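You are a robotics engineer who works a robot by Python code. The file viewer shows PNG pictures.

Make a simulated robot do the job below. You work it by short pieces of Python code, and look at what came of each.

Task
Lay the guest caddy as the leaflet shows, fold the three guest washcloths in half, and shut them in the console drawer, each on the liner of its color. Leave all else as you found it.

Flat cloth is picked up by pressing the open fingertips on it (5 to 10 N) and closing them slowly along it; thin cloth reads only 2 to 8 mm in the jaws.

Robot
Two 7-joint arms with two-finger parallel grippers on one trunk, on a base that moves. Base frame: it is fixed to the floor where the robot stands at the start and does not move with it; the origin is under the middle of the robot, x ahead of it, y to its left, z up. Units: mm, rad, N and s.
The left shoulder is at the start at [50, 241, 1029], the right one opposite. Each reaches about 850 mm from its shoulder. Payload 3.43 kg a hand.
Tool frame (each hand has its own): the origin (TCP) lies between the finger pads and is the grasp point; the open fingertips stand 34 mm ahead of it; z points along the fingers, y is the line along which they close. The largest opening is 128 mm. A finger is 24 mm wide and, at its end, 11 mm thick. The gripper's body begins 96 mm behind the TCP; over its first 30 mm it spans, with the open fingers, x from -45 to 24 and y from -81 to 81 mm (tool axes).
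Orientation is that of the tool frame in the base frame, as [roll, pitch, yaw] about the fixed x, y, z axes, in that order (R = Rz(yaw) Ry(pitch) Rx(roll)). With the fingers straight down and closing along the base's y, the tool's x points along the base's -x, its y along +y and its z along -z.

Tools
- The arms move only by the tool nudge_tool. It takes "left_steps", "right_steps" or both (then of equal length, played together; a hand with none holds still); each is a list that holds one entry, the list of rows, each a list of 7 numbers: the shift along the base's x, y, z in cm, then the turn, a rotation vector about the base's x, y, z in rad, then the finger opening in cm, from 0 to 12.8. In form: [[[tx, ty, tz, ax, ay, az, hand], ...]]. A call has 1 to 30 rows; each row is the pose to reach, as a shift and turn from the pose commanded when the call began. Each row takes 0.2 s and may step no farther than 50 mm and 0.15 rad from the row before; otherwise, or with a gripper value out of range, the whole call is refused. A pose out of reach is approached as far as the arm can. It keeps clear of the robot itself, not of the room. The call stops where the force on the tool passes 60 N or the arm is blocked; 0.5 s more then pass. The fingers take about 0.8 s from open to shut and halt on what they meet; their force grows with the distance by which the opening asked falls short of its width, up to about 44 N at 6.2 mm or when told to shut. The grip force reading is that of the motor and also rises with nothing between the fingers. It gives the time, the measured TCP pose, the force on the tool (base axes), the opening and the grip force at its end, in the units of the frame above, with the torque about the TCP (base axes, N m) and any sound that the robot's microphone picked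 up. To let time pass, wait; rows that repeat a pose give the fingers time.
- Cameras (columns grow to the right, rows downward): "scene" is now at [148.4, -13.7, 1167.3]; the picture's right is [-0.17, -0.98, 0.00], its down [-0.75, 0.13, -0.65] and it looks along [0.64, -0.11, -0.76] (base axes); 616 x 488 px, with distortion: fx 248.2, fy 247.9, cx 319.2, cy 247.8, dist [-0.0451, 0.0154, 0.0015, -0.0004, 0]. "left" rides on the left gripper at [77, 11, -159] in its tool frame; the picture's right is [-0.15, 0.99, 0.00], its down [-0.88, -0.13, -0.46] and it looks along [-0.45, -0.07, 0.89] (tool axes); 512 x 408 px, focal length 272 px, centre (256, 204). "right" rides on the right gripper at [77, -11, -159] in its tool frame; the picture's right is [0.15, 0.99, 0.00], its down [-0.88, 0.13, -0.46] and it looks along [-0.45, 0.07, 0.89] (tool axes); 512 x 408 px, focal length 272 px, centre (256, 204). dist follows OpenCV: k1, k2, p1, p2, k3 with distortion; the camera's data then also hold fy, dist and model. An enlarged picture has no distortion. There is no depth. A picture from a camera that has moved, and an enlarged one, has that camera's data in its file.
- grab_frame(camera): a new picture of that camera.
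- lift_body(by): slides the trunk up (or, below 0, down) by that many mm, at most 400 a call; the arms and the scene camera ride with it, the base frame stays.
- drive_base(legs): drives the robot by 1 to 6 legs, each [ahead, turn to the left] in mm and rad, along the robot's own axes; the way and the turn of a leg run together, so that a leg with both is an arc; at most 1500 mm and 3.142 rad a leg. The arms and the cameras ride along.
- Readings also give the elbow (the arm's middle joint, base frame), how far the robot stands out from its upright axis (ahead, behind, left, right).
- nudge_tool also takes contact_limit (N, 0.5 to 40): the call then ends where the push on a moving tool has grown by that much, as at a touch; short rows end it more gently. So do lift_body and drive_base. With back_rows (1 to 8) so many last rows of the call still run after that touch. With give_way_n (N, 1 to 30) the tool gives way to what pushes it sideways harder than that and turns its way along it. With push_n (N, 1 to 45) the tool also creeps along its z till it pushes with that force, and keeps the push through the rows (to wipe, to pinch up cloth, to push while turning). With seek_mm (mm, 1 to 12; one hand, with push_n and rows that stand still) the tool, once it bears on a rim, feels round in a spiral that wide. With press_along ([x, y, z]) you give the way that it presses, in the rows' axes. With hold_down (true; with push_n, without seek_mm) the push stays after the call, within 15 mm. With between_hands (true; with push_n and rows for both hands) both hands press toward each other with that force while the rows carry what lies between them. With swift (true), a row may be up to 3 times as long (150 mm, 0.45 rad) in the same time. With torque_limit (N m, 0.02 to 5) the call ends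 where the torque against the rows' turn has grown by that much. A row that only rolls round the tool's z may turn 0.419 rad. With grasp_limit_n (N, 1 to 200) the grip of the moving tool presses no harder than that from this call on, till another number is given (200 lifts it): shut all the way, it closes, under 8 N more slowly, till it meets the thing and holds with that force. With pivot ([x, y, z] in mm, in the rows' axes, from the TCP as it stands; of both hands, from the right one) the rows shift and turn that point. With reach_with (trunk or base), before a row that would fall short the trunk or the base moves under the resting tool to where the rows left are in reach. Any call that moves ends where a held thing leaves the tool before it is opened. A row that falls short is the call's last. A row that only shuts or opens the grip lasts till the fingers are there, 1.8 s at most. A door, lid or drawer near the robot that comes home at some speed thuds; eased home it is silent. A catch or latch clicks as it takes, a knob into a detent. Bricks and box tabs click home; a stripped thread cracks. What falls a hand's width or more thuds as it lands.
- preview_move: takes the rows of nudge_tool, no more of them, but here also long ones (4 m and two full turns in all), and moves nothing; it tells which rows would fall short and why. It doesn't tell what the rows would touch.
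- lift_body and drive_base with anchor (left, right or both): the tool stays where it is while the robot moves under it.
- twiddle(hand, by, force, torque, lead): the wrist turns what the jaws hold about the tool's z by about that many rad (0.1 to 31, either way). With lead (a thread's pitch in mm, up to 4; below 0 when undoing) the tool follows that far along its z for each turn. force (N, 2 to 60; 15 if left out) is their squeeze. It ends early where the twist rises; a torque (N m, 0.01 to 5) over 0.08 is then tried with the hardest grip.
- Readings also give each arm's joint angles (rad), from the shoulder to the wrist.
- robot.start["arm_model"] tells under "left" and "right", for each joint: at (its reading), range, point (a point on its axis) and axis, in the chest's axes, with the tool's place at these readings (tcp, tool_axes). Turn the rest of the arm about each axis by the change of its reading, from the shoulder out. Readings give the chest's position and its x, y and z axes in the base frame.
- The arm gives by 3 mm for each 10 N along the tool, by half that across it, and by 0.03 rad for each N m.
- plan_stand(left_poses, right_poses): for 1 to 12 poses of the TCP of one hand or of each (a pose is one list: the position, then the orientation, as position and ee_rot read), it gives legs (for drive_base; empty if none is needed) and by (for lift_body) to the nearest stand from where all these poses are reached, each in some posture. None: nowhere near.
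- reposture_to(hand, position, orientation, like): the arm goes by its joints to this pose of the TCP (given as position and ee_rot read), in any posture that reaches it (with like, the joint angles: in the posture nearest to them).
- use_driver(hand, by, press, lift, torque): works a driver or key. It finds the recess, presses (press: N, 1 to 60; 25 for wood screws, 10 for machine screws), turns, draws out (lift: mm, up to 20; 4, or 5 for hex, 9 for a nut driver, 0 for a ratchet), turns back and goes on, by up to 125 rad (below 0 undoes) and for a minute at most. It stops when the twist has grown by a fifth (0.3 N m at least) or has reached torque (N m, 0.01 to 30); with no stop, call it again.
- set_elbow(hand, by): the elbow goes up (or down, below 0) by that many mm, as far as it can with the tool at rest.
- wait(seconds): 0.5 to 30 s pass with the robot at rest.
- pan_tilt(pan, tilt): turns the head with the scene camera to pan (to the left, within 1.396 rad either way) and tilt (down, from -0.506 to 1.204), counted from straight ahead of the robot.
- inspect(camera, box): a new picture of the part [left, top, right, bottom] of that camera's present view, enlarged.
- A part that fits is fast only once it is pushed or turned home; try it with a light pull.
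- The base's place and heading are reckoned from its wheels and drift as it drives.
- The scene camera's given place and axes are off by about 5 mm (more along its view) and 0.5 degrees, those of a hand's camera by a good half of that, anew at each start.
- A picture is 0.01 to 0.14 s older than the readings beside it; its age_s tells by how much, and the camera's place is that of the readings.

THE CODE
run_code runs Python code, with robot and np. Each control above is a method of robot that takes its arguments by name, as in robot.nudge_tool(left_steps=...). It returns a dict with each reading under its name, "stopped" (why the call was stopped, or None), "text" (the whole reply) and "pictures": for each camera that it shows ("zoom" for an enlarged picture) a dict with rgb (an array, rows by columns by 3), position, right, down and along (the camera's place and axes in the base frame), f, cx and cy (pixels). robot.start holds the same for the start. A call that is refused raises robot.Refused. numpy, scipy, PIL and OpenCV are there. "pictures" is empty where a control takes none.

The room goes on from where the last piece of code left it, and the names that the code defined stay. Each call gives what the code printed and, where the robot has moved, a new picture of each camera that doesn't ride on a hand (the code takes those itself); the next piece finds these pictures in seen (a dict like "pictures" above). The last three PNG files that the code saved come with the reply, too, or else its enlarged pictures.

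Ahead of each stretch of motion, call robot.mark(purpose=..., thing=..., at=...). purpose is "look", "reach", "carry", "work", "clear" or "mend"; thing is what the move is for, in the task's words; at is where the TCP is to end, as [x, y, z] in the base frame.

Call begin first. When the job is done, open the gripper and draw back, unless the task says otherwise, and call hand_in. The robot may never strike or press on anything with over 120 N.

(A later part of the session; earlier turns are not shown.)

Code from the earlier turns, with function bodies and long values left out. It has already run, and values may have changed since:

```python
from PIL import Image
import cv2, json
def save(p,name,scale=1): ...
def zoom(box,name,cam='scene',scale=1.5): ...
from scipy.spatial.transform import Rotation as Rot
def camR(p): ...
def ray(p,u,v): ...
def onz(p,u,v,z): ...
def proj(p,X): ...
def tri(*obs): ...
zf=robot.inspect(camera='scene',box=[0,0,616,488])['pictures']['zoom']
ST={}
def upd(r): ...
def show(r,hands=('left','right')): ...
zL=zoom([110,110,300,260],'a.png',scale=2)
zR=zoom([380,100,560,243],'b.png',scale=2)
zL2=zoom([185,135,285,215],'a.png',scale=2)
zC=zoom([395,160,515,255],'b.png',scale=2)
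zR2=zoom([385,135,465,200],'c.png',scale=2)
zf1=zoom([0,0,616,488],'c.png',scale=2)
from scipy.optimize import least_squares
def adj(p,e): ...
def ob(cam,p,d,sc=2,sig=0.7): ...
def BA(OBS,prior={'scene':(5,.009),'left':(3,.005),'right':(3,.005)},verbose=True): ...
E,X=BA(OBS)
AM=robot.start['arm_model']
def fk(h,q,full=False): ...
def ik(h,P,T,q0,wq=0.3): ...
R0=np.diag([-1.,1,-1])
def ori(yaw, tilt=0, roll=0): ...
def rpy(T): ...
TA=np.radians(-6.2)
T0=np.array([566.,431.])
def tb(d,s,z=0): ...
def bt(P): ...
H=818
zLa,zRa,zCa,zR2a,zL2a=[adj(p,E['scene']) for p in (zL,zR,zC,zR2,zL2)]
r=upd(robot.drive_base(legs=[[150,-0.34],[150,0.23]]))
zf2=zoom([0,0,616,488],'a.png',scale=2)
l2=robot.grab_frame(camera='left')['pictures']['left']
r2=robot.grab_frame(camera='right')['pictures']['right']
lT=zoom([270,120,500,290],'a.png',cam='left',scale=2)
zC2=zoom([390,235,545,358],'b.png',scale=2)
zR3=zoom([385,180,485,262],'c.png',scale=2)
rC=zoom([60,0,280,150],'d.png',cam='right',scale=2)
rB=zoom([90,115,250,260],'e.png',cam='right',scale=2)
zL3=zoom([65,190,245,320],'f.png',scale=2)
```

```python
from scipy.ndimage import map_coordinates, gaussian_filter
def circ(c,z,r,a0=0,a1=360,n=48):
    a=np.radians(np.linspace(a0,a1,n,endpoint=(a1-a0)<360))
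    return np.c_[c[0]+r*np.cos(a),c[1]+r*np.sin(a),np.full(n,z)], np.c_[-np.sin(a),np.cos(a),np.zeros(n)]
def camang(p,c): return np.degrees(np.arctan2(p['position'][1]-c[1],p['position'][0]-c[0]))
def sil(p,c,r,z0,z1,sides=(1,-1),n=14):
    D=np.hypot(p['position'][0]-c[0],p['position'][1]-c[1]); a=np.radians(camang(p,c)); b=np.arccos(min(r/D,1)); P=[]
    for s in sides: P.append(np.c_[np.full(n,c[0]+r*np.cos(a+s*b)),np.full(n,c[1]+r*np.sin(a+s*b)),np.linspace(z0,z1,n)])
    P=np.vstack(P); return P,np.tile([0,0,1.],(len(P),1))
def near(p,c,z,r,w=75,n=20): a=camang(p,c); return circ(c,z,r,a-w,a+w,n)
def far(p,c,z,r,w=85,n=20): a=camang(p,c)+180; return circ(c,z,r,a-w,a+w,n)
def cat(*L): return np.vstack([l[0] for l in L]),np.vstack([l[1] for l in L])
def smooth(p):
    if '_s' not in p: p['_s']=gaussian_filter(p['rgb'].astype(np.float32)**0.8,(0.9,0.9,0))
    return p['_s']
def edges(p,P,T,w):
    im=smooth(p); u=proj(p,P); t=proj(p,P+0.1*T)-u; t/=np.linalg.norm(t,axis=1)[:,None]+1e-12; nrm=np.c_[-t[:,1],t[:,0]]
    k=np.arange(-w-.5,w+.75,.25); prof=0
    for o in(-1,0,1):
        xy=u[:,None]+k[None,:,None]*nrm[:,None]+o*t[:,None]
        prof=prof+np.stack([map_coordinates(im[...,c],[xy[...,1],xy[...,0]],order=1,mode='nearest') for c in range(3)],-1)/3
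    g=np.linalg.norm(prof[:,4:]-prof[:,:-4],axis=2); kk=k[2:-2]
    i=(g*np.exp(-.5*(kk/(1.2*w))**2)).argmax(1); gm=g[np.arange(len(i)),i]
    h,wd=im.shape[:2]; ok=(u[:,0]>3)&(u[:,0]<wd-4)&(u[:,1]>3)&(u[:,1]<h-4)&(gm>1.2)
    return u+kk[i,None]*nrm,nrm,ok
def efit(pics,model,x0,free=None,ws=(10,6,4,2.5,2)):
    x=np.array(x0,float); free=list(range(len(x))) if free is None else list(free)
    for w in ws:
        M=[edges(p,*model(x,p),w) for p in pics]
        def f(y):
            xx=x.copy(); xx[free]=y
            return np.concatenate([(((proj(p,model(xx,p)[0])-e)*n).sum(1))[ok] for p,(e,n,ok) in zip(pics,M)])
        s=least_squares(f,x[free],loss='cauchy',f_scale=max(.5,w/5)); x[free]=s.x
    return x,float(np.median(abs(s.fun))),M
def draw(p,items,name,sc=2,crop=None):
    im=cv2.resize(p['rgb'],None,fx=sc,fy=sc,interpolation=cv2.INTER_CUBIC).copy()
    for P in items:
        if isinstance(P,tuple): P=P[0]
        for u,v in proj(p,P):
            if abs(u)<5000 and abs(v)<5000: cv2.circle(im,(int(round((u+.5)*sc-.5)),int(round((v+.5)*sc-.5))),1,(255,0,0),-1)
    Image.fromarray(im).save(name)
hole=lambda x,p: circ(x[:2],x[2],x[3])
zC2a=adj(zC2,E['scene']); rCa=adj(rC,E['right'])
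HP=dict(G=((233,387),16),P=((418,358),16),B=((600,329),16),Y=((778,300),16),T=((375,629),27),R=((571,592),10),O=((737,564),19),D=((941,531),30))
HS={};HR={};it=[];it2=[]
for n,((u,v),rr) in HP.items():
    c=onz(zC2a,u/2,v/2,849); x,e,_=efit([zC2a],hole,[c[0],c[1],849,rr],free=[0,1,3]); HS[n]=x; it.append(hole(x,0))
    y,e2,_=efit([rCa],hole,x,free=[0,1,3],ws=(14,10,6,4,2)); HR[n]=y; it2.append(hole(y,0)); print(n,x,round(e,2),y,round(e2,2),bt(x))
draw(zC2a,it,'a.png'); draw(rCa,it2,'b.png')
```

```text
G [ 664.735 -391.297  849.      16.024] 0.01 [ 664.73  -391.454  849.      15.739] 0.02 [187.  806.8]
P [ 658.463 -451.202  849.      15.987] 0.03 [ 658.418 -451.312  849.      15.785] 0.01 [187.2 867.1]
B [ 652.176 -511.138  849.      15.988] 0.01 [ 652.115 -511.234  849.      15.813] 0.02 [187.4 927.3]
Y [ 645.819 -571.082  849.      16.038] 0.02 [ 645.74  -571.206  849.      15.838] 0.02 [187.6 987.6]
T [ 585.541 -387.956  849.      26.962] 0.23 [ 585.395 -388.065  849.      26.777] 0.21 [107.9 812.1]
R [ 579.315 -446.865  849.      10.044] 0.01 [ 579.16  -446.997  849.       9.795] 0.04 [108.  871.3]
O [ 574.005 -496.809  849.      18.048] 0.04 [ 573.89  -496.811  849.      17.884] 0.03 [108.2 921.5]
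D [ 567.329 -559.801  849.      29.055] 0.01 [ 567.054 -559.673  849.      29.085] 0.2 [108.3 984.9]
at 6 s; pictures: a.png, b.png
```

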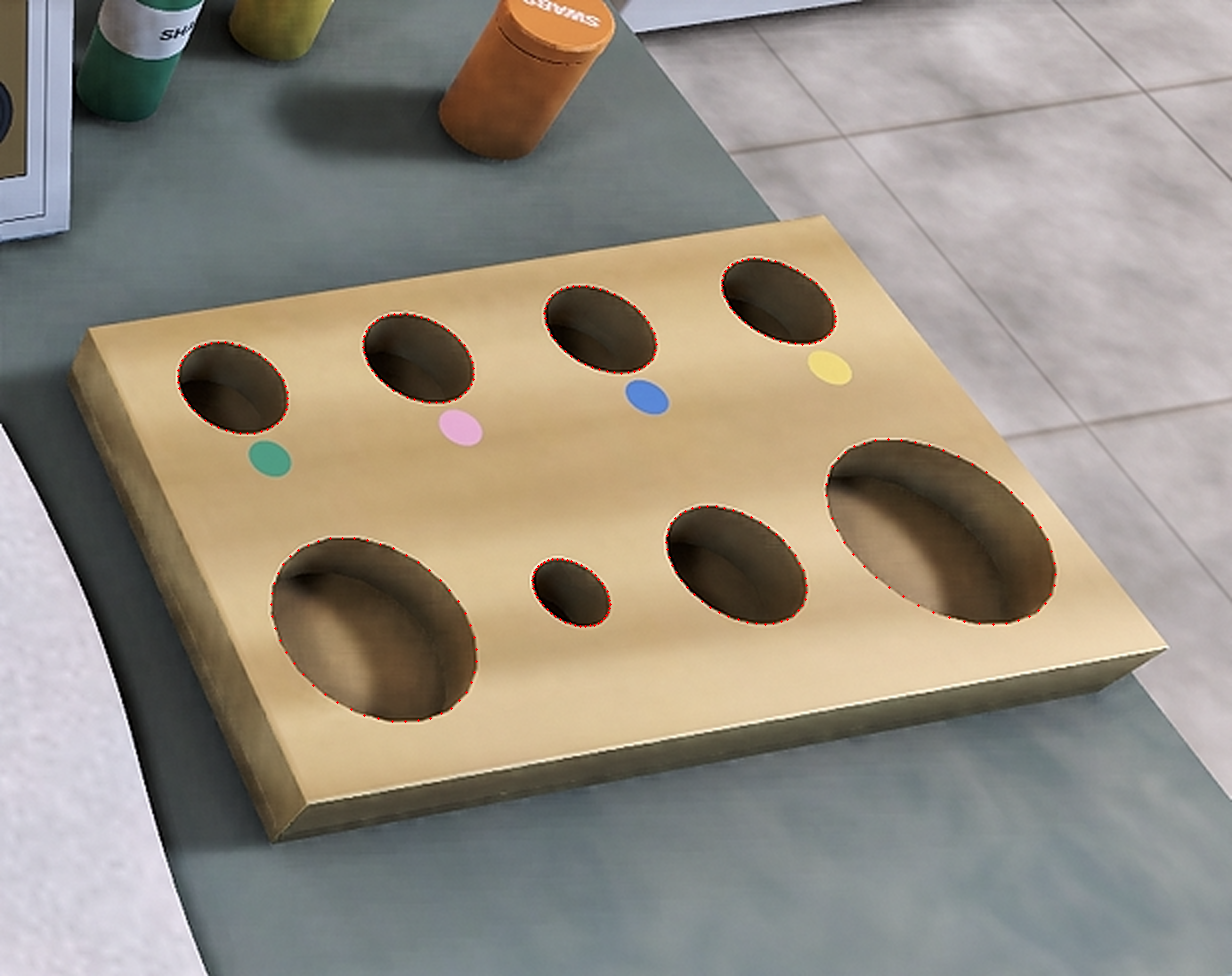

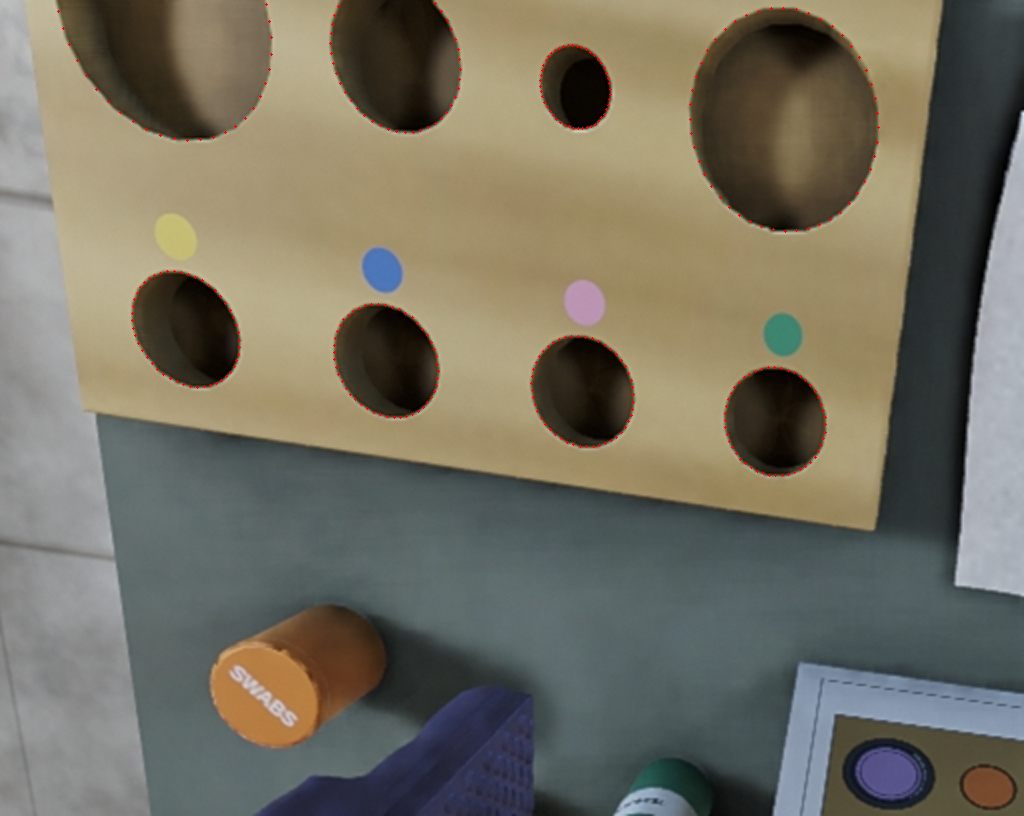

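```python
zR3a=adj(zR3,E['scene']); rBa=adj(rB,E['right']); lTa=adj(lT,E['left']); zL3a=adj(zL3,E['scene']); r2a=adj(r2,E['right']); l2a=adj(l2,E['left']); zf2a=adj(zf2,E['scene'])
h=lambda p,u,v:(p,u/2-.25,v/2-.25)
print('green cap',tri(h(zR3a,355,530),h(r2a,391,378)))
print('pink cap',tri(h(zR3a,296,198),h(r2a,345,492)))
print('orange top',tri(h(zR3a,930,663),h(rCa,265,695)))
print('blue cap',tri(h(zf2a,159,563),h(lTa,966,88)))
print('tumbler top',tri(h(zf2a,414,432),h(lTa,210,600)))
print('dish top',tri(h(zf2a,263,522),h(lTa,683,294)))
print('box top corner',tri(h(zf2a,378,546),h(lTa,277,163)),tri(h(zf2a,403,517),h(lTa,198,275)))
print('leaf BL',tri(h(zf2a,470,577),h(l2a,534,269),h(r2a,934,352)))
print('leaf BR',tri(h(zf2a,791,529),h(l2a,78,337),h(r2a,464,285)))
print('leaf TL',tri(h(zf2a,412,321),h(adj(zf,E['scene']),502,36),h(adj(zf1,E['scene']),529,205)))
print('white far corners',tri(h(zf2a,594,580),h(l2a,352,257),h(r2a,786,291)),tri(h(zf2a,765,557),h(l2a,112,290),h(r2a,530,251)))
# x,y,r,z0,height,rcap
def bottle(x,p): return cat(sil(p,x,x[2],x[3]+4,x[3]+x[4]-28),near(p,x,x[3]+.7,x[2]-.3,60),far(p,x,x[3]+x[4]-.5,x[5],80),sil(p,x,x[5],x[3]+x[4]-12,x[3]+x[4]-2,n=5))
IT={};it=[]
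for n,(u,v) in dict(green=(355,530),yellow=(604,436),pink=(296,198)).items():
    c=onz(zR3a,u/2,v/2,912); x,e,_=efit([zR3a],bottle,[c[0],c[1],14,819,93,11],free=[0,1,2,4,5],ws=(10,6,4,2)); IT[n]=x; print(n,x,e,bt(x)); it.append(bottle(x,zR3a))
def cyl(x,p): return cat(sil(p,x,x[2],x[3]+3,x[3]+x[4]-3),near(p,x,x[3]+.7,x[2]-.3,60),far(p,x,x[3]+x[4]-.5,x[2],80))
c=onz(zR3a,930/2,663/2,885); x,e,_=efit([zR3a],cyl,[c[0],c[1],16,819,66],free=[0,1,2,4]); IT['orange']=x; print(x,e); it.append(cyl(x,zR3a))
print(efit([zR3a,rCa],cyl,x,ws=(5,3,2))[:2])
draw(zR3a,it,'a.png')
Image.open('f.png').save('f.png')
```

```text
green cap (array([ 798.5, -433.4,  906.2]), [0.5, 0.5])
pink cap (array([ 906.6, -479.6,  903.8]), [0.2, 0.2])
orange top (array([ 750.2, -553.9,  878.8]), [0.2, 0.2])
blue cap (array([849.7, 339.2, 900.5]), [1.3, 1.3])
tumbler top (array([983.3,  73.1, 908.6]), [0.6, 0.6])
dish top (array([925.3, 276.1, 855.8]), [0.6, 0.6])
box top corner (array([829.9, 125.5, 872.9]), [1.3, 1.3]) (array([859.9,  92.8, 882. ]), [0.9, 0.9])
leaf BL (array([790.7,  32.1, 823.6]), [0.8, 0.7, 0.6])
leaf BR (array([ 747.4, -385.5,  824.4]), [1.1, 0.8, 0.5])
leaf TL (array([ 934.1,   11.5, 1086.5]), [1.3, 1.4, 1.4])
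white far corners (array([ 741.8, -115.1,  826.3]), [0.9, 0.8, 1.3]) (array([ 717. , -332. ,  823.4]), [0.2, 0.2, 0.1])
green [ 799.15  -433.034   15.065  819.      87.309   10.908] 0.2396818921970511 [325.1 833.8]
yellow [ 809.905 -501.537   15.053  819.      87.499   10.847] 0.24619048279922906 [343.2 900.7]
pink [ 903.673 -476.736   15.088  819.      87.772   10.628] 0.231652353900216 [433.7 866. ]
[ 750.675 -554.676   16.989  819.      59.371] 0.20686134817791912
(array([ 750.677, -554.578,   17.055,  819.112,   59.285]), 0.22842474426275775)
at 6 s; pictures: a.png, f.png
```

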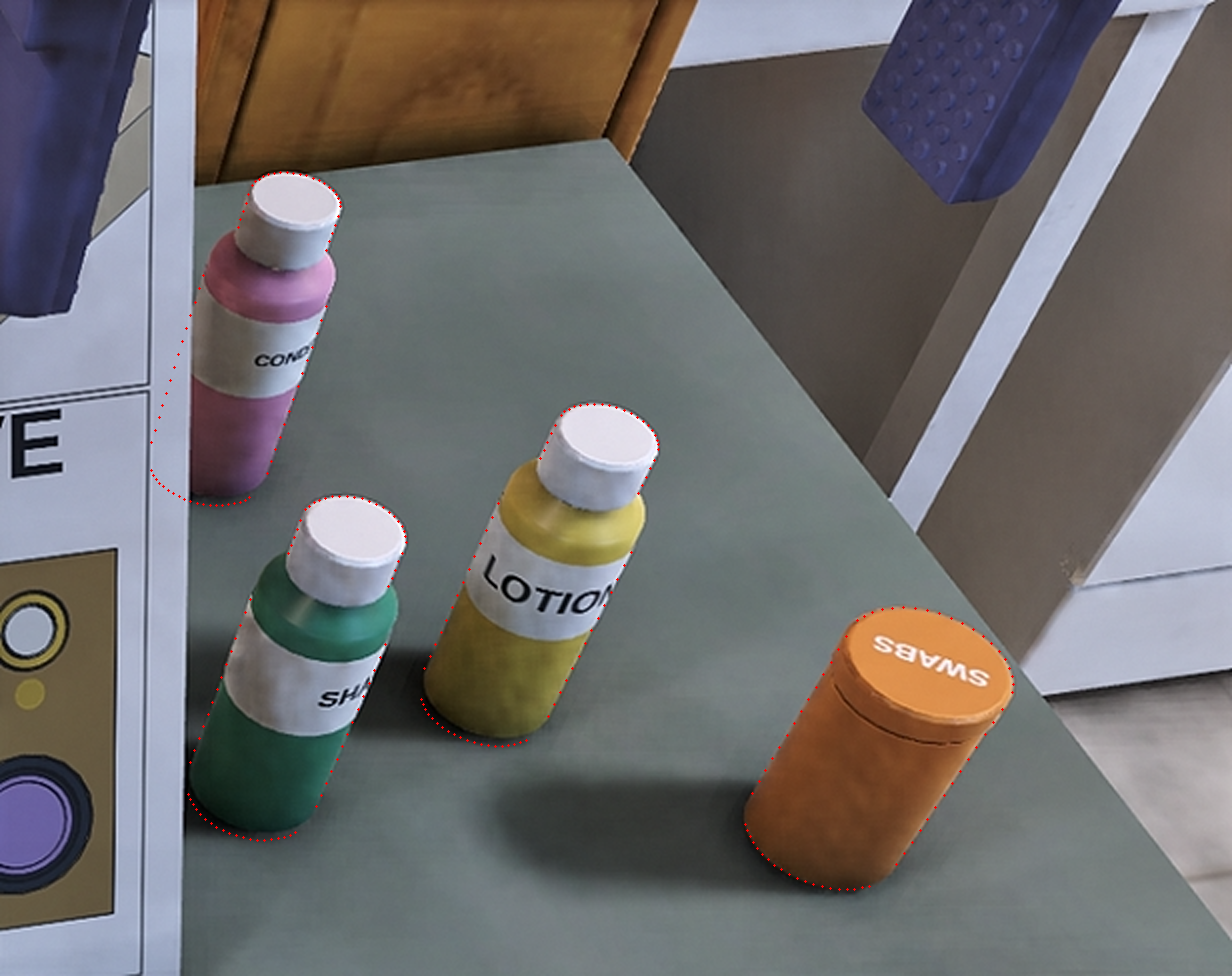

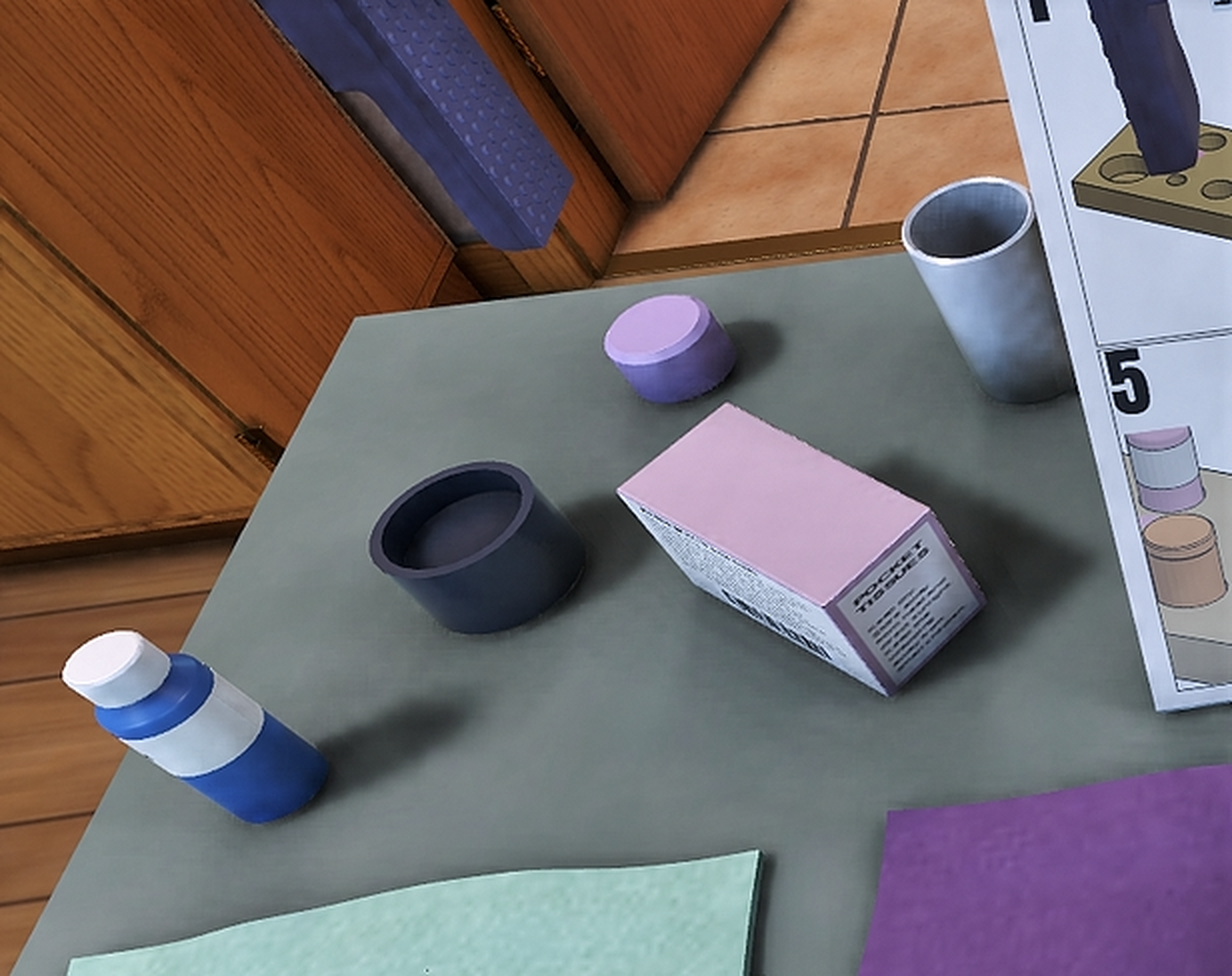

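```python
from scipy.spatial.transform import Slerp
FL=np.diag([-1.,-1,1])
def pose(h): return np.array(ST[h+'_position'],float),Rot.from_euler('xyz',ST[h+'_ee_rot']).as_matrix()
GAP={'left':128.,'right':128.}
def dense(P0,T0_,g0,wps,blend=30):
    # polyline through the waypoints with rounded corners; returns samples (P,T,g) and their cost
    W=[(np.array(P0,float),T0_,g0)]
    for w in wps:
        P,T,g=(list(w)+[None,None])[:3]
        W.append((W[-1][0] if P is None else np.array(P,float),W[-1][1] if T is None else T,W[-1][2] if g is None else g))
    L=[max(np.linalg.norm(b[0]-a[0]),320*Rot.from_matrix(b[1]@a[1].T).magnitude(),1e-3) for a,b in zip(W,W[1:])]
    S=np.r_[0,np.cumsum(L)]; sl=Slerp(S,Rot.from_matrix(np.array([w[1] for w in W]))); PP=np.array([w[0] for w in W]); G=[w[2] for w in W]
    lin=lambda s:np.array([np.interp(s,S,PP[:,k]) for k in range(3)])
    def at(s):
        s=min(max(s,0),S[-1]); P=lin(s)
        for i in range(1,len(W)-1):
            b=min(blend,L[i-1]/2,L[i]/2)
            if abs(s-S[i])<b:
                t=(s-S[i]+b)/(2*b); P=(1-t)**2*lin(S[i]-b)+2*t*(1-t)*PP[i]+t*t*lin(S[i]+b)
        return P,sl([s]).as_matrix()[0],float(np.interp(s,S,G))
    return at,S[-1]
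def prof(L,v,n=None,acc=16):
    if n is None:
        n=1
        while np.minimum(v,acc*np.minimum(np.arange(1,n+1),np.arange(n,0,-1))).sum()<L: n+=1
    w=np.minimum(v,acc*np.minimum(np.arange(1,n+1),np.arange(n,0,-1))).astype(float); return np.cumsum(w)/w.sum()*L
def plan(moves,v=45,blend=30,acc=16):
    D={h:dense(*pose(h),GAP[h],w,blend) for h,w in moves.items()}
    n=max(len(prof(L,v,acc=acc)) for at,L in D.values())
    return {h:[at(s) for s in prof(L,v,n,acc)] for h,(at,L) in D.items()}
def torows(h,path):
    P0,T0_=pose(h)
    return [[*((P-P0)/10).round(4).tolist(),*Rot.from_matrix(T@T0_.T).as_rotvec().round(5).tolist(),round(float(np.clip(g/10,0,12.8)),3)] for P,T,g in path]
def prev(moves,**k):
    pl=plan(moves,**k); r=robot.preview_move(**{h+'_steps':[torows(h,p[:30])] for h,p in pl.items()}); print(len(list(pl.values())[0]),'rows;',r['text']); return pl
def run(pl,quiet=False,**kw):
    n=len(list(pl.values())[0]); assert n<=30,n
    r=upd(robot.nudge_tool(**{h+'_steps':[torows(h,p)] for h,p in pl.items()},**kw))
    for h,p in pl.items(): GAP[h]=p[-1][2]
    if not quiet:
        show(r,list(pl))
        for h,p in pl.items():
            P,T=pose(h); print('   off',(P-p[-1][0]).round(1),np.degrees(Rot.from_matrix(T@p[-1][1].T).as_rotvec()).round(2),'q',ST[h+'_joint angles'])
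        extra=[l for l in r['text'].split('\n') if l.split(':')[0] not in r or 'sound' in l]
        if extra: print('   TEXT',extra)
    return r
def go(moves,v=45,blend=30,acc=16,**kw): return run(plan(moves,v,blend,acc),**kw)
def boxpts(x,y,z,st=12):
    g=[np.linspace(a,b,max(2,int((b-a)/st)+2)) for a,b in(x,y,z)]; P=np.array(np.meshgrid(*g)).reshape(3,-1).T
    return P[((P==P.min(0))|(P==P.max(0))).any(1)]
def handpts(h,g):
    s=1 if h=='left' else -1
    d=dict(fing=np.vstack([boxpts((-12,12),(g/2,g/2+12),(-10,34),6),boxpts((-12,12),(-g/2-12,-g/2),(-10,34),6),boxpts((-13,13),(g/2,g/2+17),(-110,-10),8),boxpts((-13,13),(-g/2-17,-g/2),(-110,-10),8)]),
      body=boxpts((-45,26),(-64,64),(-165,-96)),cam=boxpts((50,112),(s*11-30,s*11+30),(-205,-148)),wrist=boxpts((-45,45),(-45,45),(-280,-165)))
    return d
OBST={}
def setleaf(BL,BR,TL):
    BL,BR,TL=map(np.array,(BL,BR,TL)); a=BR-BL; la=np.linalg.norm(a); a=a/la; b=TL-BL; b=b-a*(a@b); lb=np.linalg.norm(b); b/=lb; n=np.cross(a,b)
    OBST['leaf']=('box',BL,np.array([a,b,n]),np.array([0,-5,-8]),np.array([la,lb,0]))
setleaf([790.7,32.1,823.6],[747.4,-385.5,824.4],[934.1,16,1088])
def dist(o,P):
    if o[0]=='box':
        c=(P-o[1])@o[2].T; return np.linalg.norm(np.maximum(np.maximum(o[3]-c,c-o[4]),0),axis=1)
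    _,x,y,r,zt=o; return np.hypot(np.maximum(np.hypot(P[:,0]-x,P[:,1]-y)-r,0),np.maximum(P[:,2]-zt,0))
def clear(h,path,skip=(),lim=40):
    out={}
    for i,(P,T,g) in enumerate(path):
        for k,pts in handpts(h,g).items():
            W=pts@T.T+P
            for n,o in OBST.items():
                if n in skip: continue
                d=dist(o,W).min()
                if d<lim and d<out.get(n,(1e9,))[0]: out[n]=(round(float(d),1),k,i)
    return out
def tochest(P,T):
    C=np.array(ST['chest axes']).T; return C.T@(P-np.array(ST['chest position'])),C.T@T
def ikpath(h,path,q=None):
    q=np.array(ST[h+'_joint angles']) if q is None else q; out=[]
    for P,T,g in path:
        q,e=ik(h,*tochest(P,T),q,wq=1.); out.append((q,e))
    return out
for n in('green','yellow','pink'): OBST[n]=('cyl',IT[n][0],IT[n][1],15,906)
OBST['orange']=('cyl',750.7,-554.6,17,879)
for n,c in dict(blue=(849.7,339.2,15,906),tumbler=(983.3,73.1,26,910),dish=(925.3,276.1,28,858),soap=(1020,228,20,846)).items(): OBST[n]=('cyl',*c)
for yaw,tilt in((20,20),(30,20),(40,20),(40,25),(55,20),(55,25)):
    T=ori(yaw,tilt)@FL; print('yaw',yaw,'tilt',tilt)
    for n,sk in(('yellow',('yellow',)),('green',('green','yellow')),('pink',('green','yellow','pink'))):
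        P=np.array([IT[n][0],IT[n][1],886]); pa=[(P+[0,0,dz],T,48) for dz in(60,30,0)]
        q,e=ik('right',*tochest(P,T),np.array([1.6,.5,-1.1,1,-1.4,1.2,0]),1.)
        print('  ',n,clear('right',pa,sk),q.round(2),round(e,1))
    for n in 'YG':
        P=np.array([*HS[n][:2],891]); q,e=ik('right',*tochest(P,T),np.array([1.6,.5,-1.1,1,-1.4,1.2,0]),1.); print('   hole',n,clear('right',[(P+[0,0,dz],T,40) for dz in(40,0)],('yellow','green')),q.round(2),round(e,1))
```

```text
yaw 20 tilt 20
   yellow {'green': (12.4, 'fing', 2)} [ 1.22  1.06 -1.39  1.4  -1.67  1.08 -0.14] 0.0
   green {'leaf': (0.6, 'fing', 0)} [ 1.22  1.04 -1.41  1.6  -1.79  1.09  0.12] 0.0
   pink {'leaf': (21.2, 'body', 0)} [ 1.3   0.71 -1.37  0.92 -1.65  1.12 -0.29] 0.0
   hole Y {} [ 1.2   1.61 -1.52  1.82 -1.53  0.92 -0.29] 0.0
   hole G {} [ 1.15  1.34 -1.46  2.18 -1.98  1.06  0.45] 0.0
yaw 30 tilt 20
   yellow {'green': (13.7, 'fing', 2)} [ 1.21  1.05 -1.36  1.34 -1.59  1.1  -0.39] 0.0
   green {'leaf': (0.0, 'fing', 0)} [ 1.22  1.03 -1.4   1.55 -1.7   1.09 -0.13] 0.0
   pink {'leaf': (27.9, 'cam', 1)} [ 1.29  0.68 -1.34  0.82 -1.59  1.16 -0.55] 0.0
   hole Y {} [ 1.2   1.6  -1.52  1.76 -1.44  0.95 -0.54] 0.0
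   hole G {} [ 1.16  1.36 -1.46  2.14 -1.88  1.03  0.2 ] 0.0
yaw 40 tilt 20
   yellow {'green': (11.7, 'fing', 1)} [ 1.21  1.02 -1.33  1.27 -1.52  1.15 -0.63] 0.0
   green {'leaf': (1.9, 'fing', 1)} [ 1.22  1.02 -1.39  1.49 -1.62  1.11 -0.38] 0.0
   pink {'leaf': (21.1, 'cam', 2)} [ 1.3   0.63 -1.3   0.7  -1.54  1.22 -0.81] 0.0
   hole Y {} [ 1.2   1.57 -1.5   1.7  -1.36  1.01 -0.78] 0.0
   hole G {} [ 1.17  1.36 -1.47  2.1  -1.77  1.02 -0.05] 0.0
yaw 40 tilt 25
   yellow {'green': (10.7, 'fing', 2)} [ 1.15  1.07 -1.3   1.29 -1.46  1.07 -0.68] 0.0
   green {'leaf': (0.6, 'fing', 1)} [ 1.17  1.07 -1.36  1.52 -1.58  1.02 -0.42] 0.0
   pink {'leaf': (24.4, 'cam', 2)} [ 1.25  0.69 -1.26  0.77 -1.5   1.16 -0.83] 0.0
   hole Y {} [ 1.2   1.6  -1.54  1.69 -1.24  0.92 -0.89] 0.0
   hole G {} [ 1.15  1.41 -1.48  2.11 -1.76  0.89 -0.1 ] 0.0
yaw 55 tilt 20
   yellow {'green': (14.6, 'fing', 1)} [ 1.2   0.97 -1.29  1.14 -1.46  1.25 -0.97] 0.0
   green {'leaf': (4.5, 'fing', 1)} [ 1.21  0.98 -1.35  1.38 -1.52  1.19 -0.73] 0.0
   pink {'leaf': (12.0, 'cam', 1)} [ 1.33  0.49 -1.25  0.39 -1.5   1.33 -1.25] 0.0
   hole Y {} [ 1.18  1.52 -1.46  1.6  -1.28  1.11 -1.1 ] 0.0
   hole G {} [ 1.18  1.34 -1.45  2.02 -1.63  1.05 -0.42] 0.0
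yaw 55 tilt 25
   yellow {'green': (12.5, 'fing', 1)} [ 1.15  0.99 -1.23  1.14 -1.39  1.21 -1.04] 0.0
   green {'leaf': (2.5, 'fing', 1)} [ 1.16  1.02 -1.3   1.39 -1.46  1.12 -0.8 ] 0.0
   pink {'leaf': (21.8, 'cam', 2)} [ 1.3   0.54 -1.2   0.43 -1.45  1.31 -1.28] 0.0
   hole Y {} [ 1.17  1.54 -1.48  1.57 -1.15  1.06 -1.21] 0.0
   hole G {} [ 1.15  1.39 -1.46  2.02 -1.56  0.94 -0.51] 0.0
at 6 s; pictures: none, as the robot has not moved
```

```python
for yaw,tilt in((70,15),(80,15),(84,20),(70,20)):
    T=ori(yaw,tilt)@FL; print('yaw',yaw,'tilt',tilt)
    for n,sk in(('yellow',('yellow',)),('green',('green','yellow'))):
        P=np.array([IT[n][0],IT[n][1],886]); pa=[(P-T[:,2]*dz,T,46) for dz in(60,30,0)]
        q,e=ik('right',*tochest(P,T),np.array([1.6,.5,-1.1,1,-1.4,1.2,0]),1.)
        print('  ',n,clear('right',pa,sk),q.round(2),round(e,1))
    for n in 'YG':
        P=np.array([*HS[n][:2],891]); q,e=ik('right',*tochest(P,T),np.array([1.6,.5,-1.1,1,-1.4,1.2,0]),1.); print('   hole',n,clear('right',[(P+[0,0,dz],T,40) for dz in(40,0)],('yellow','green')),q.round(2),round(e,1))
TY=ori(50,20)@FL; PY=np.array([IT['yellow'][0],IT['yellow'][1],886])
pl=prev({'right':[([745,-480,1060],ori(-80,0)@ori(0,0).T@ori(-6,0),80),(PY-TY[:,2]*75,TY,50)]})
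print(clear('right',pl['right']))
print([ (q.round(2),round(e,1)) for q,e in ikpath('right',pl['right'])[::4]])
```

```text
yaw 70 tilt 15
   yellow {'green': (25.3, 'fing', 2)} [ 1.26  0.88 -1.33  1.02 -1.49  1.38 -1.23] 0.0
   green {'leaf': (13.7, 'fing', 2)} [ 1.26  0.9  -1.37  1.28 -1.52  1.32 -0.99] 0.0
   hole Y {} [ 1.18  1.45 -1.42  1.55 -1.36  1.25 -1.29] 0.0
   hole G {} [ 1.21  1.25 -1.45  1.95 -1.59  1.2  -0.67] 0.0
yaw 80 tilt 15
   yellow {'green': (30.2, 'fing', 2), 'orange': (34.0, 'fing', 2)} [ 1.27  0.83 -1.32  0.94 -1.49  1.43 -1.44] 0.0
   green {'leaf': (19.2, 'fing', 2)} [ 1.26  0.86 -1.36  1.21 -1.5   1.37 -1.2 ] 0.0
   hole Y {} [ 1.18  1.41 -1.4   1.51 -1.35  1.31 -1.47] 0.0
   hole G {} [ 1.21  1.23 -1.44  1.91 -1.55  1.24 -0.87] 0.0
yaw 84 tilt 20
   yellow {'orange': (30.7, 'fing', 2), 'green': (29.4, 'fing', 2)} [ 1.25  0.8  -1.26  0.83 -1.43  1.48 -1.6 ] 0.0
   green {'leaf': (19.1, 'fing', 2)} [ 1.22  0.85 -1.3   1.14 -1.44  1.4  -1.35] 0.0
   hole Y {} [ 1.14  1.39 -1.37  1.42 -1.25  1.35 -1.63] 0.0
   hole G {} [ 1.17  1.25 -1.4   1.86 -1.45  1.21 -1.04] 0.0
yaw 70 tilt 20
   yellow {'green': (22.8, 'fing', 2), 'orange': (39.4, 'fing', 2)} [ 1.22  0.89 -1.26  0.99 -1.43  1.37 -1.3 ] 0.0
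   green {'leaf': (11.3, 'fing', 2)} [ 1.21  0.92 -1.31  1.26 -1.46  1.29 -1.06] 0.0
   hole Y {} [ 1.16  1.46 -1.41  1.5  -1.25  1.23 -1.39] 0.0
   hole G {} [ 1.17  1.3  -1.43  1.94 -1.52  1.12 -0.76] 0.0
18 rows; every row is in reach
{'yellow': (23.1, 'fing', 17)}
[(array([ 1.61,  0.82, -1.16,  1.74, -1.46,  2.  , -2.14]), np.float64(0.0)), (array([ 1.58,  0.91, -1.19,  1.67, -1.53,  1.95, -1.81]), np.float64(0.0)), (array([ 1.54,  0.97, -1.21,  1.55, -1.6 ,  1.9 , -1.45]), np.float64(0.0)), (array([ 1.44,  1.02, -1.2 ,  1.4 , -1.6 ,  1.73, -1.12]), np.float64(0.0)), (array([ 1.26,  1.06, -1.16,  1.27, -1.51,  1.43, -0.86]), np.float64(0.0))]
at 6 s; pictures: scene
```

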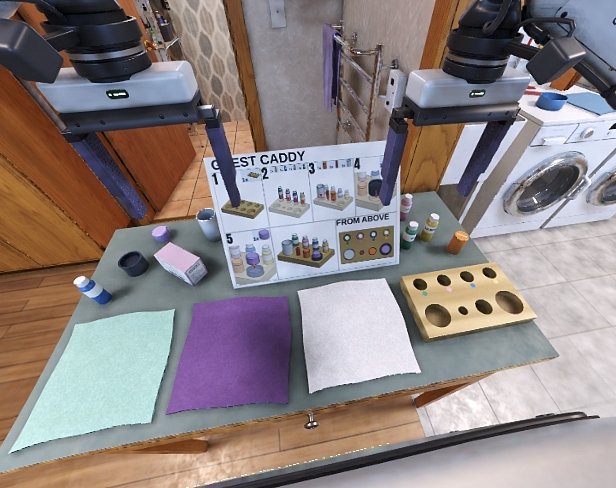

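```python
TY=ori(76,17)@FL; PY=np.array([IT['yellow'][0],IT['yellow'][1],886])
pl=plan({'right':[([780,-500,1040],None if 0 else Slerp([0,1],Rot.from_matrix([pose('right')[1],TY]))(.75).as_matrix(),64),(PY-TY[:,2]*72,TY,48)]},blend=60)
print(len(pl['right']),clear('right',pl['right']))
robot.mark(purpose='reach',thing='yellow bottle',at=PY.tolist())
r=run(pl)
r3=robot.grab_frame(camera='right')['pictures']['right']; save(r3,'a.png',2)
r3z=zoom([150,60,370,235],'b.png',cam='right',scale=2)
```

```text
15 {'yellow': (20.0, 'fing', 14)}
t 9.6 stopped: None
  right [803.8, -522.8, 954.5] [-3.14, -0.298, 1.324] F [0.1, 0.5, 0.4] gap 53.0 gf 0.0
   off [-1.  -0.8 -0.4] [ 0.09  0.07 -0.11] q [1.449, 0.913, -1.436, 0.97, -1.361, 1.504, -1.389]
at 10 s; pictures: scene, a.png, b.png
```

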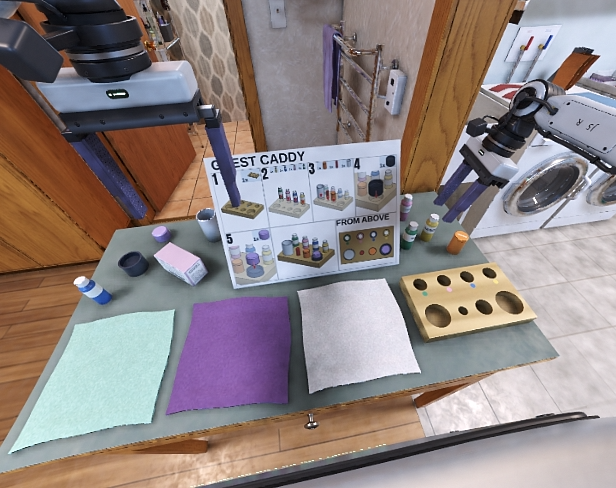

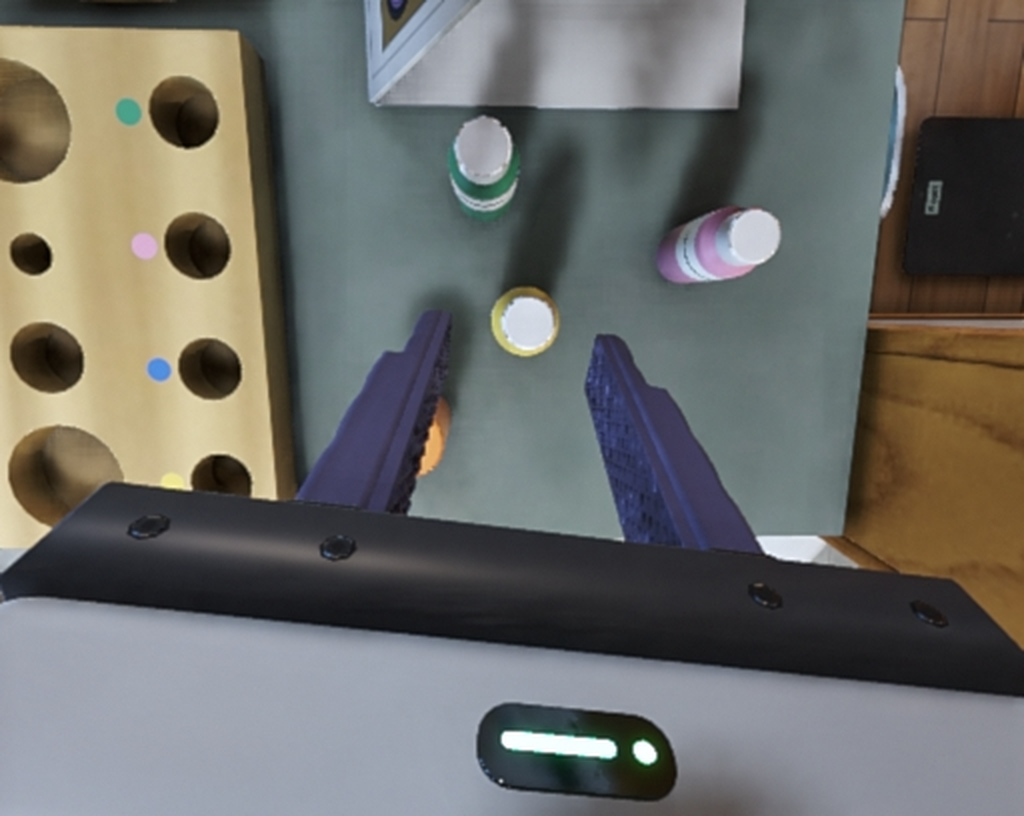

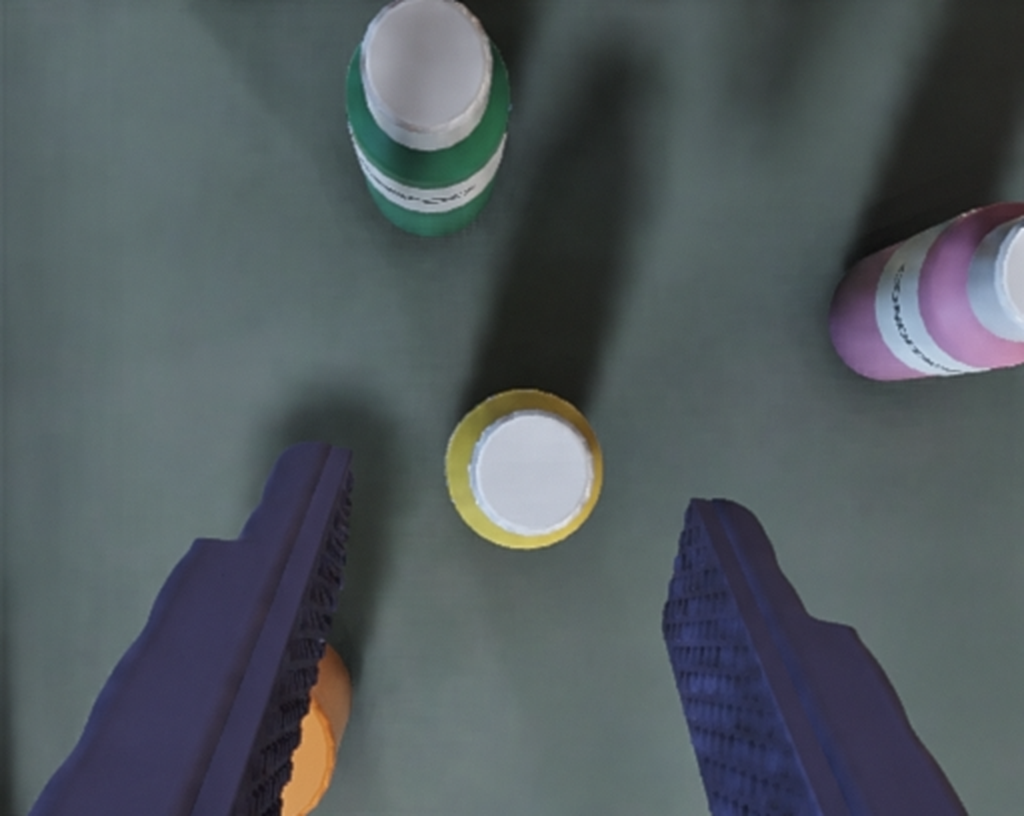

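```python
r3a=adj(r3,E['right']); r3za=adj(r3z,E['right'])
r3h=zoom([0,0,160,260],'c.png',cam='right',scale=1); r3ha=adj(r3h,E['right'])
for n in 'GPBRO':
    y,e,_=efit([r3ha],hole,HS[n],free=[0,1,3],ws=(10,6,4,2)); print(n,y,(y-HS[n])[:2],e)
y,e,_=efit([r3za],hole,[*IT['yellow'][:2],881,15],free=[0,1,3],ws=(10,6,4,2)); print('yellow body',y,e,IT['yellow'])
y2,e,_=efit([r3za],hole,[*y[:2],905,11],free=[0,1,3],ws=(4,3,2)); print('yellow cap',y2,e)
print('cap tri',tri(h(zR3a,604,436),h(r3za,533,472)))
print('green cap tri',tri(h(zR3a,355,530),h(r3za,424,62),h(r2a,391,378)))
print('pink cap tri',tri(h(zR3a,296,198),h(r3a,754,236),h(r2a,345,492)))
print('leaf base corners',onz(r3a,372/2,104/2,822),onz(r3a,738/2,107/2,822))
# finger outline in the tool frame
P,T=pose('right')
def tooly(p,u,v,xt=12):
    o,d=ray(p,u/2,v/2); o=T.T@(o-P); d=T.T@d; return o+d*(xt-o[0])/d[0]
for uv in((352,449),(330,447),(292,444),(240,538),(194,540),(130,648),(30,812),(692,499),(742,502),(806,616),(853,626),(970,812)): print(uv,tooly(r3za,*uv),tooly(r3za,*uv,xt=8))
print(robot.wait.__doc__)
```

```text
G [ 666.858 -390.694  849.      15.935] [2.123 0.603] 0.009294914938998054
P [ 660.534 -450.923  849.      15.927] [2.071 0.278] 0.031532610080900296
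B [ 654.142 -511.167  849.      15.915] [ 1.966 -0.028] 0.03155866641924959
R [ 580.366 -446.518  849.       9.896] [1.051 0.347] 0.01828764042099347
O [ 575.059 -496.836  849.      18.006] [ 1.054 -0.028] 0.019992966617881813
yellow body [ 815.316 -503.254  881.      15.387] 0.18014378357301147 [ 809.905 -501.537   15.053  819.      87.499   10.847]
yellow cap [ 815.159 -503.306  905.      10.952] 0.23846481895237953
cap tri (array([ 814.8, -504.1,  902. ]), [1.3, 1.3])
green cap tri (array([ 802. , -434.7,  902.6]), [1.3, 2.5, 2.1])
pink cap tri (array([ 907.8, -479.3,  904. ]), [0.9, 2.3, 1.4])
leaf base corners [ 750.539 -385.885  822.   ] [ 942.26  -405.388  822.   ]
(352, 449) [ 12.    -23.803  35.172] [  8.    -24.737  47.268]
(330, 447) [ 12.    -27.265  34.598] [  8.    -28.412  46.658]
(292, 444) [ 12.    -33.154  33.394] [  8.    -34.665  45.379]
(240, 538) [ 12.    -33.802  -7.316] [  8.    -35.354   2.157]
(194, 540) [ 12.    -39.164 -10.031] [  8.    -41.046  -0.725]
(130, 648) [ 12.    -39.172 -41.018] [  8.    -41.054 -33.624]
(30, 812) [ 12.    -39.398 -72.101] [  8.    -41.294 -66.626]
(692, 499) [12.    31.656 34.549] [ 8.    34.145 46.606]
(742, 502) [12.    40.313 36.674] [ 8.    43.336 48.862]
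(806, 616) [12.    41.628 -7.178] [ 8.    44.732  2.303]
(853, 626) [12.    47.783 -8.357] [ 8.    51.267  1.052]
(970, 812) [ 12.     49.116 -52.204] [  8.     52.682 -45.501]
None
at 10 s; pictures: c.png
```

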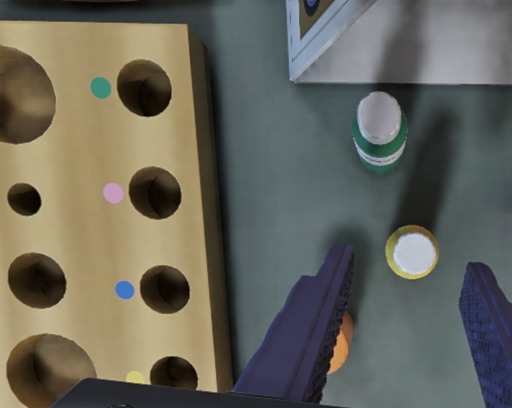

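```python
fa=zoom([185,145,255,200],'a.png',cam='right',scale=2)
fb=zoom([270,158,340,213],'b.png',cam='right',scale=2)
sh=zoom([415,130,515,245],'c.png',scale=2)
print(fa['position'],r3['position'],r3z['position'])
```

```text
[ 801.1 -495.4 1130.3] [ 801.1 -495.4 1130.3] [ 801.1 -495.4 1130.3]
at 10 s; pictures: a.png, b.png, c.png
```

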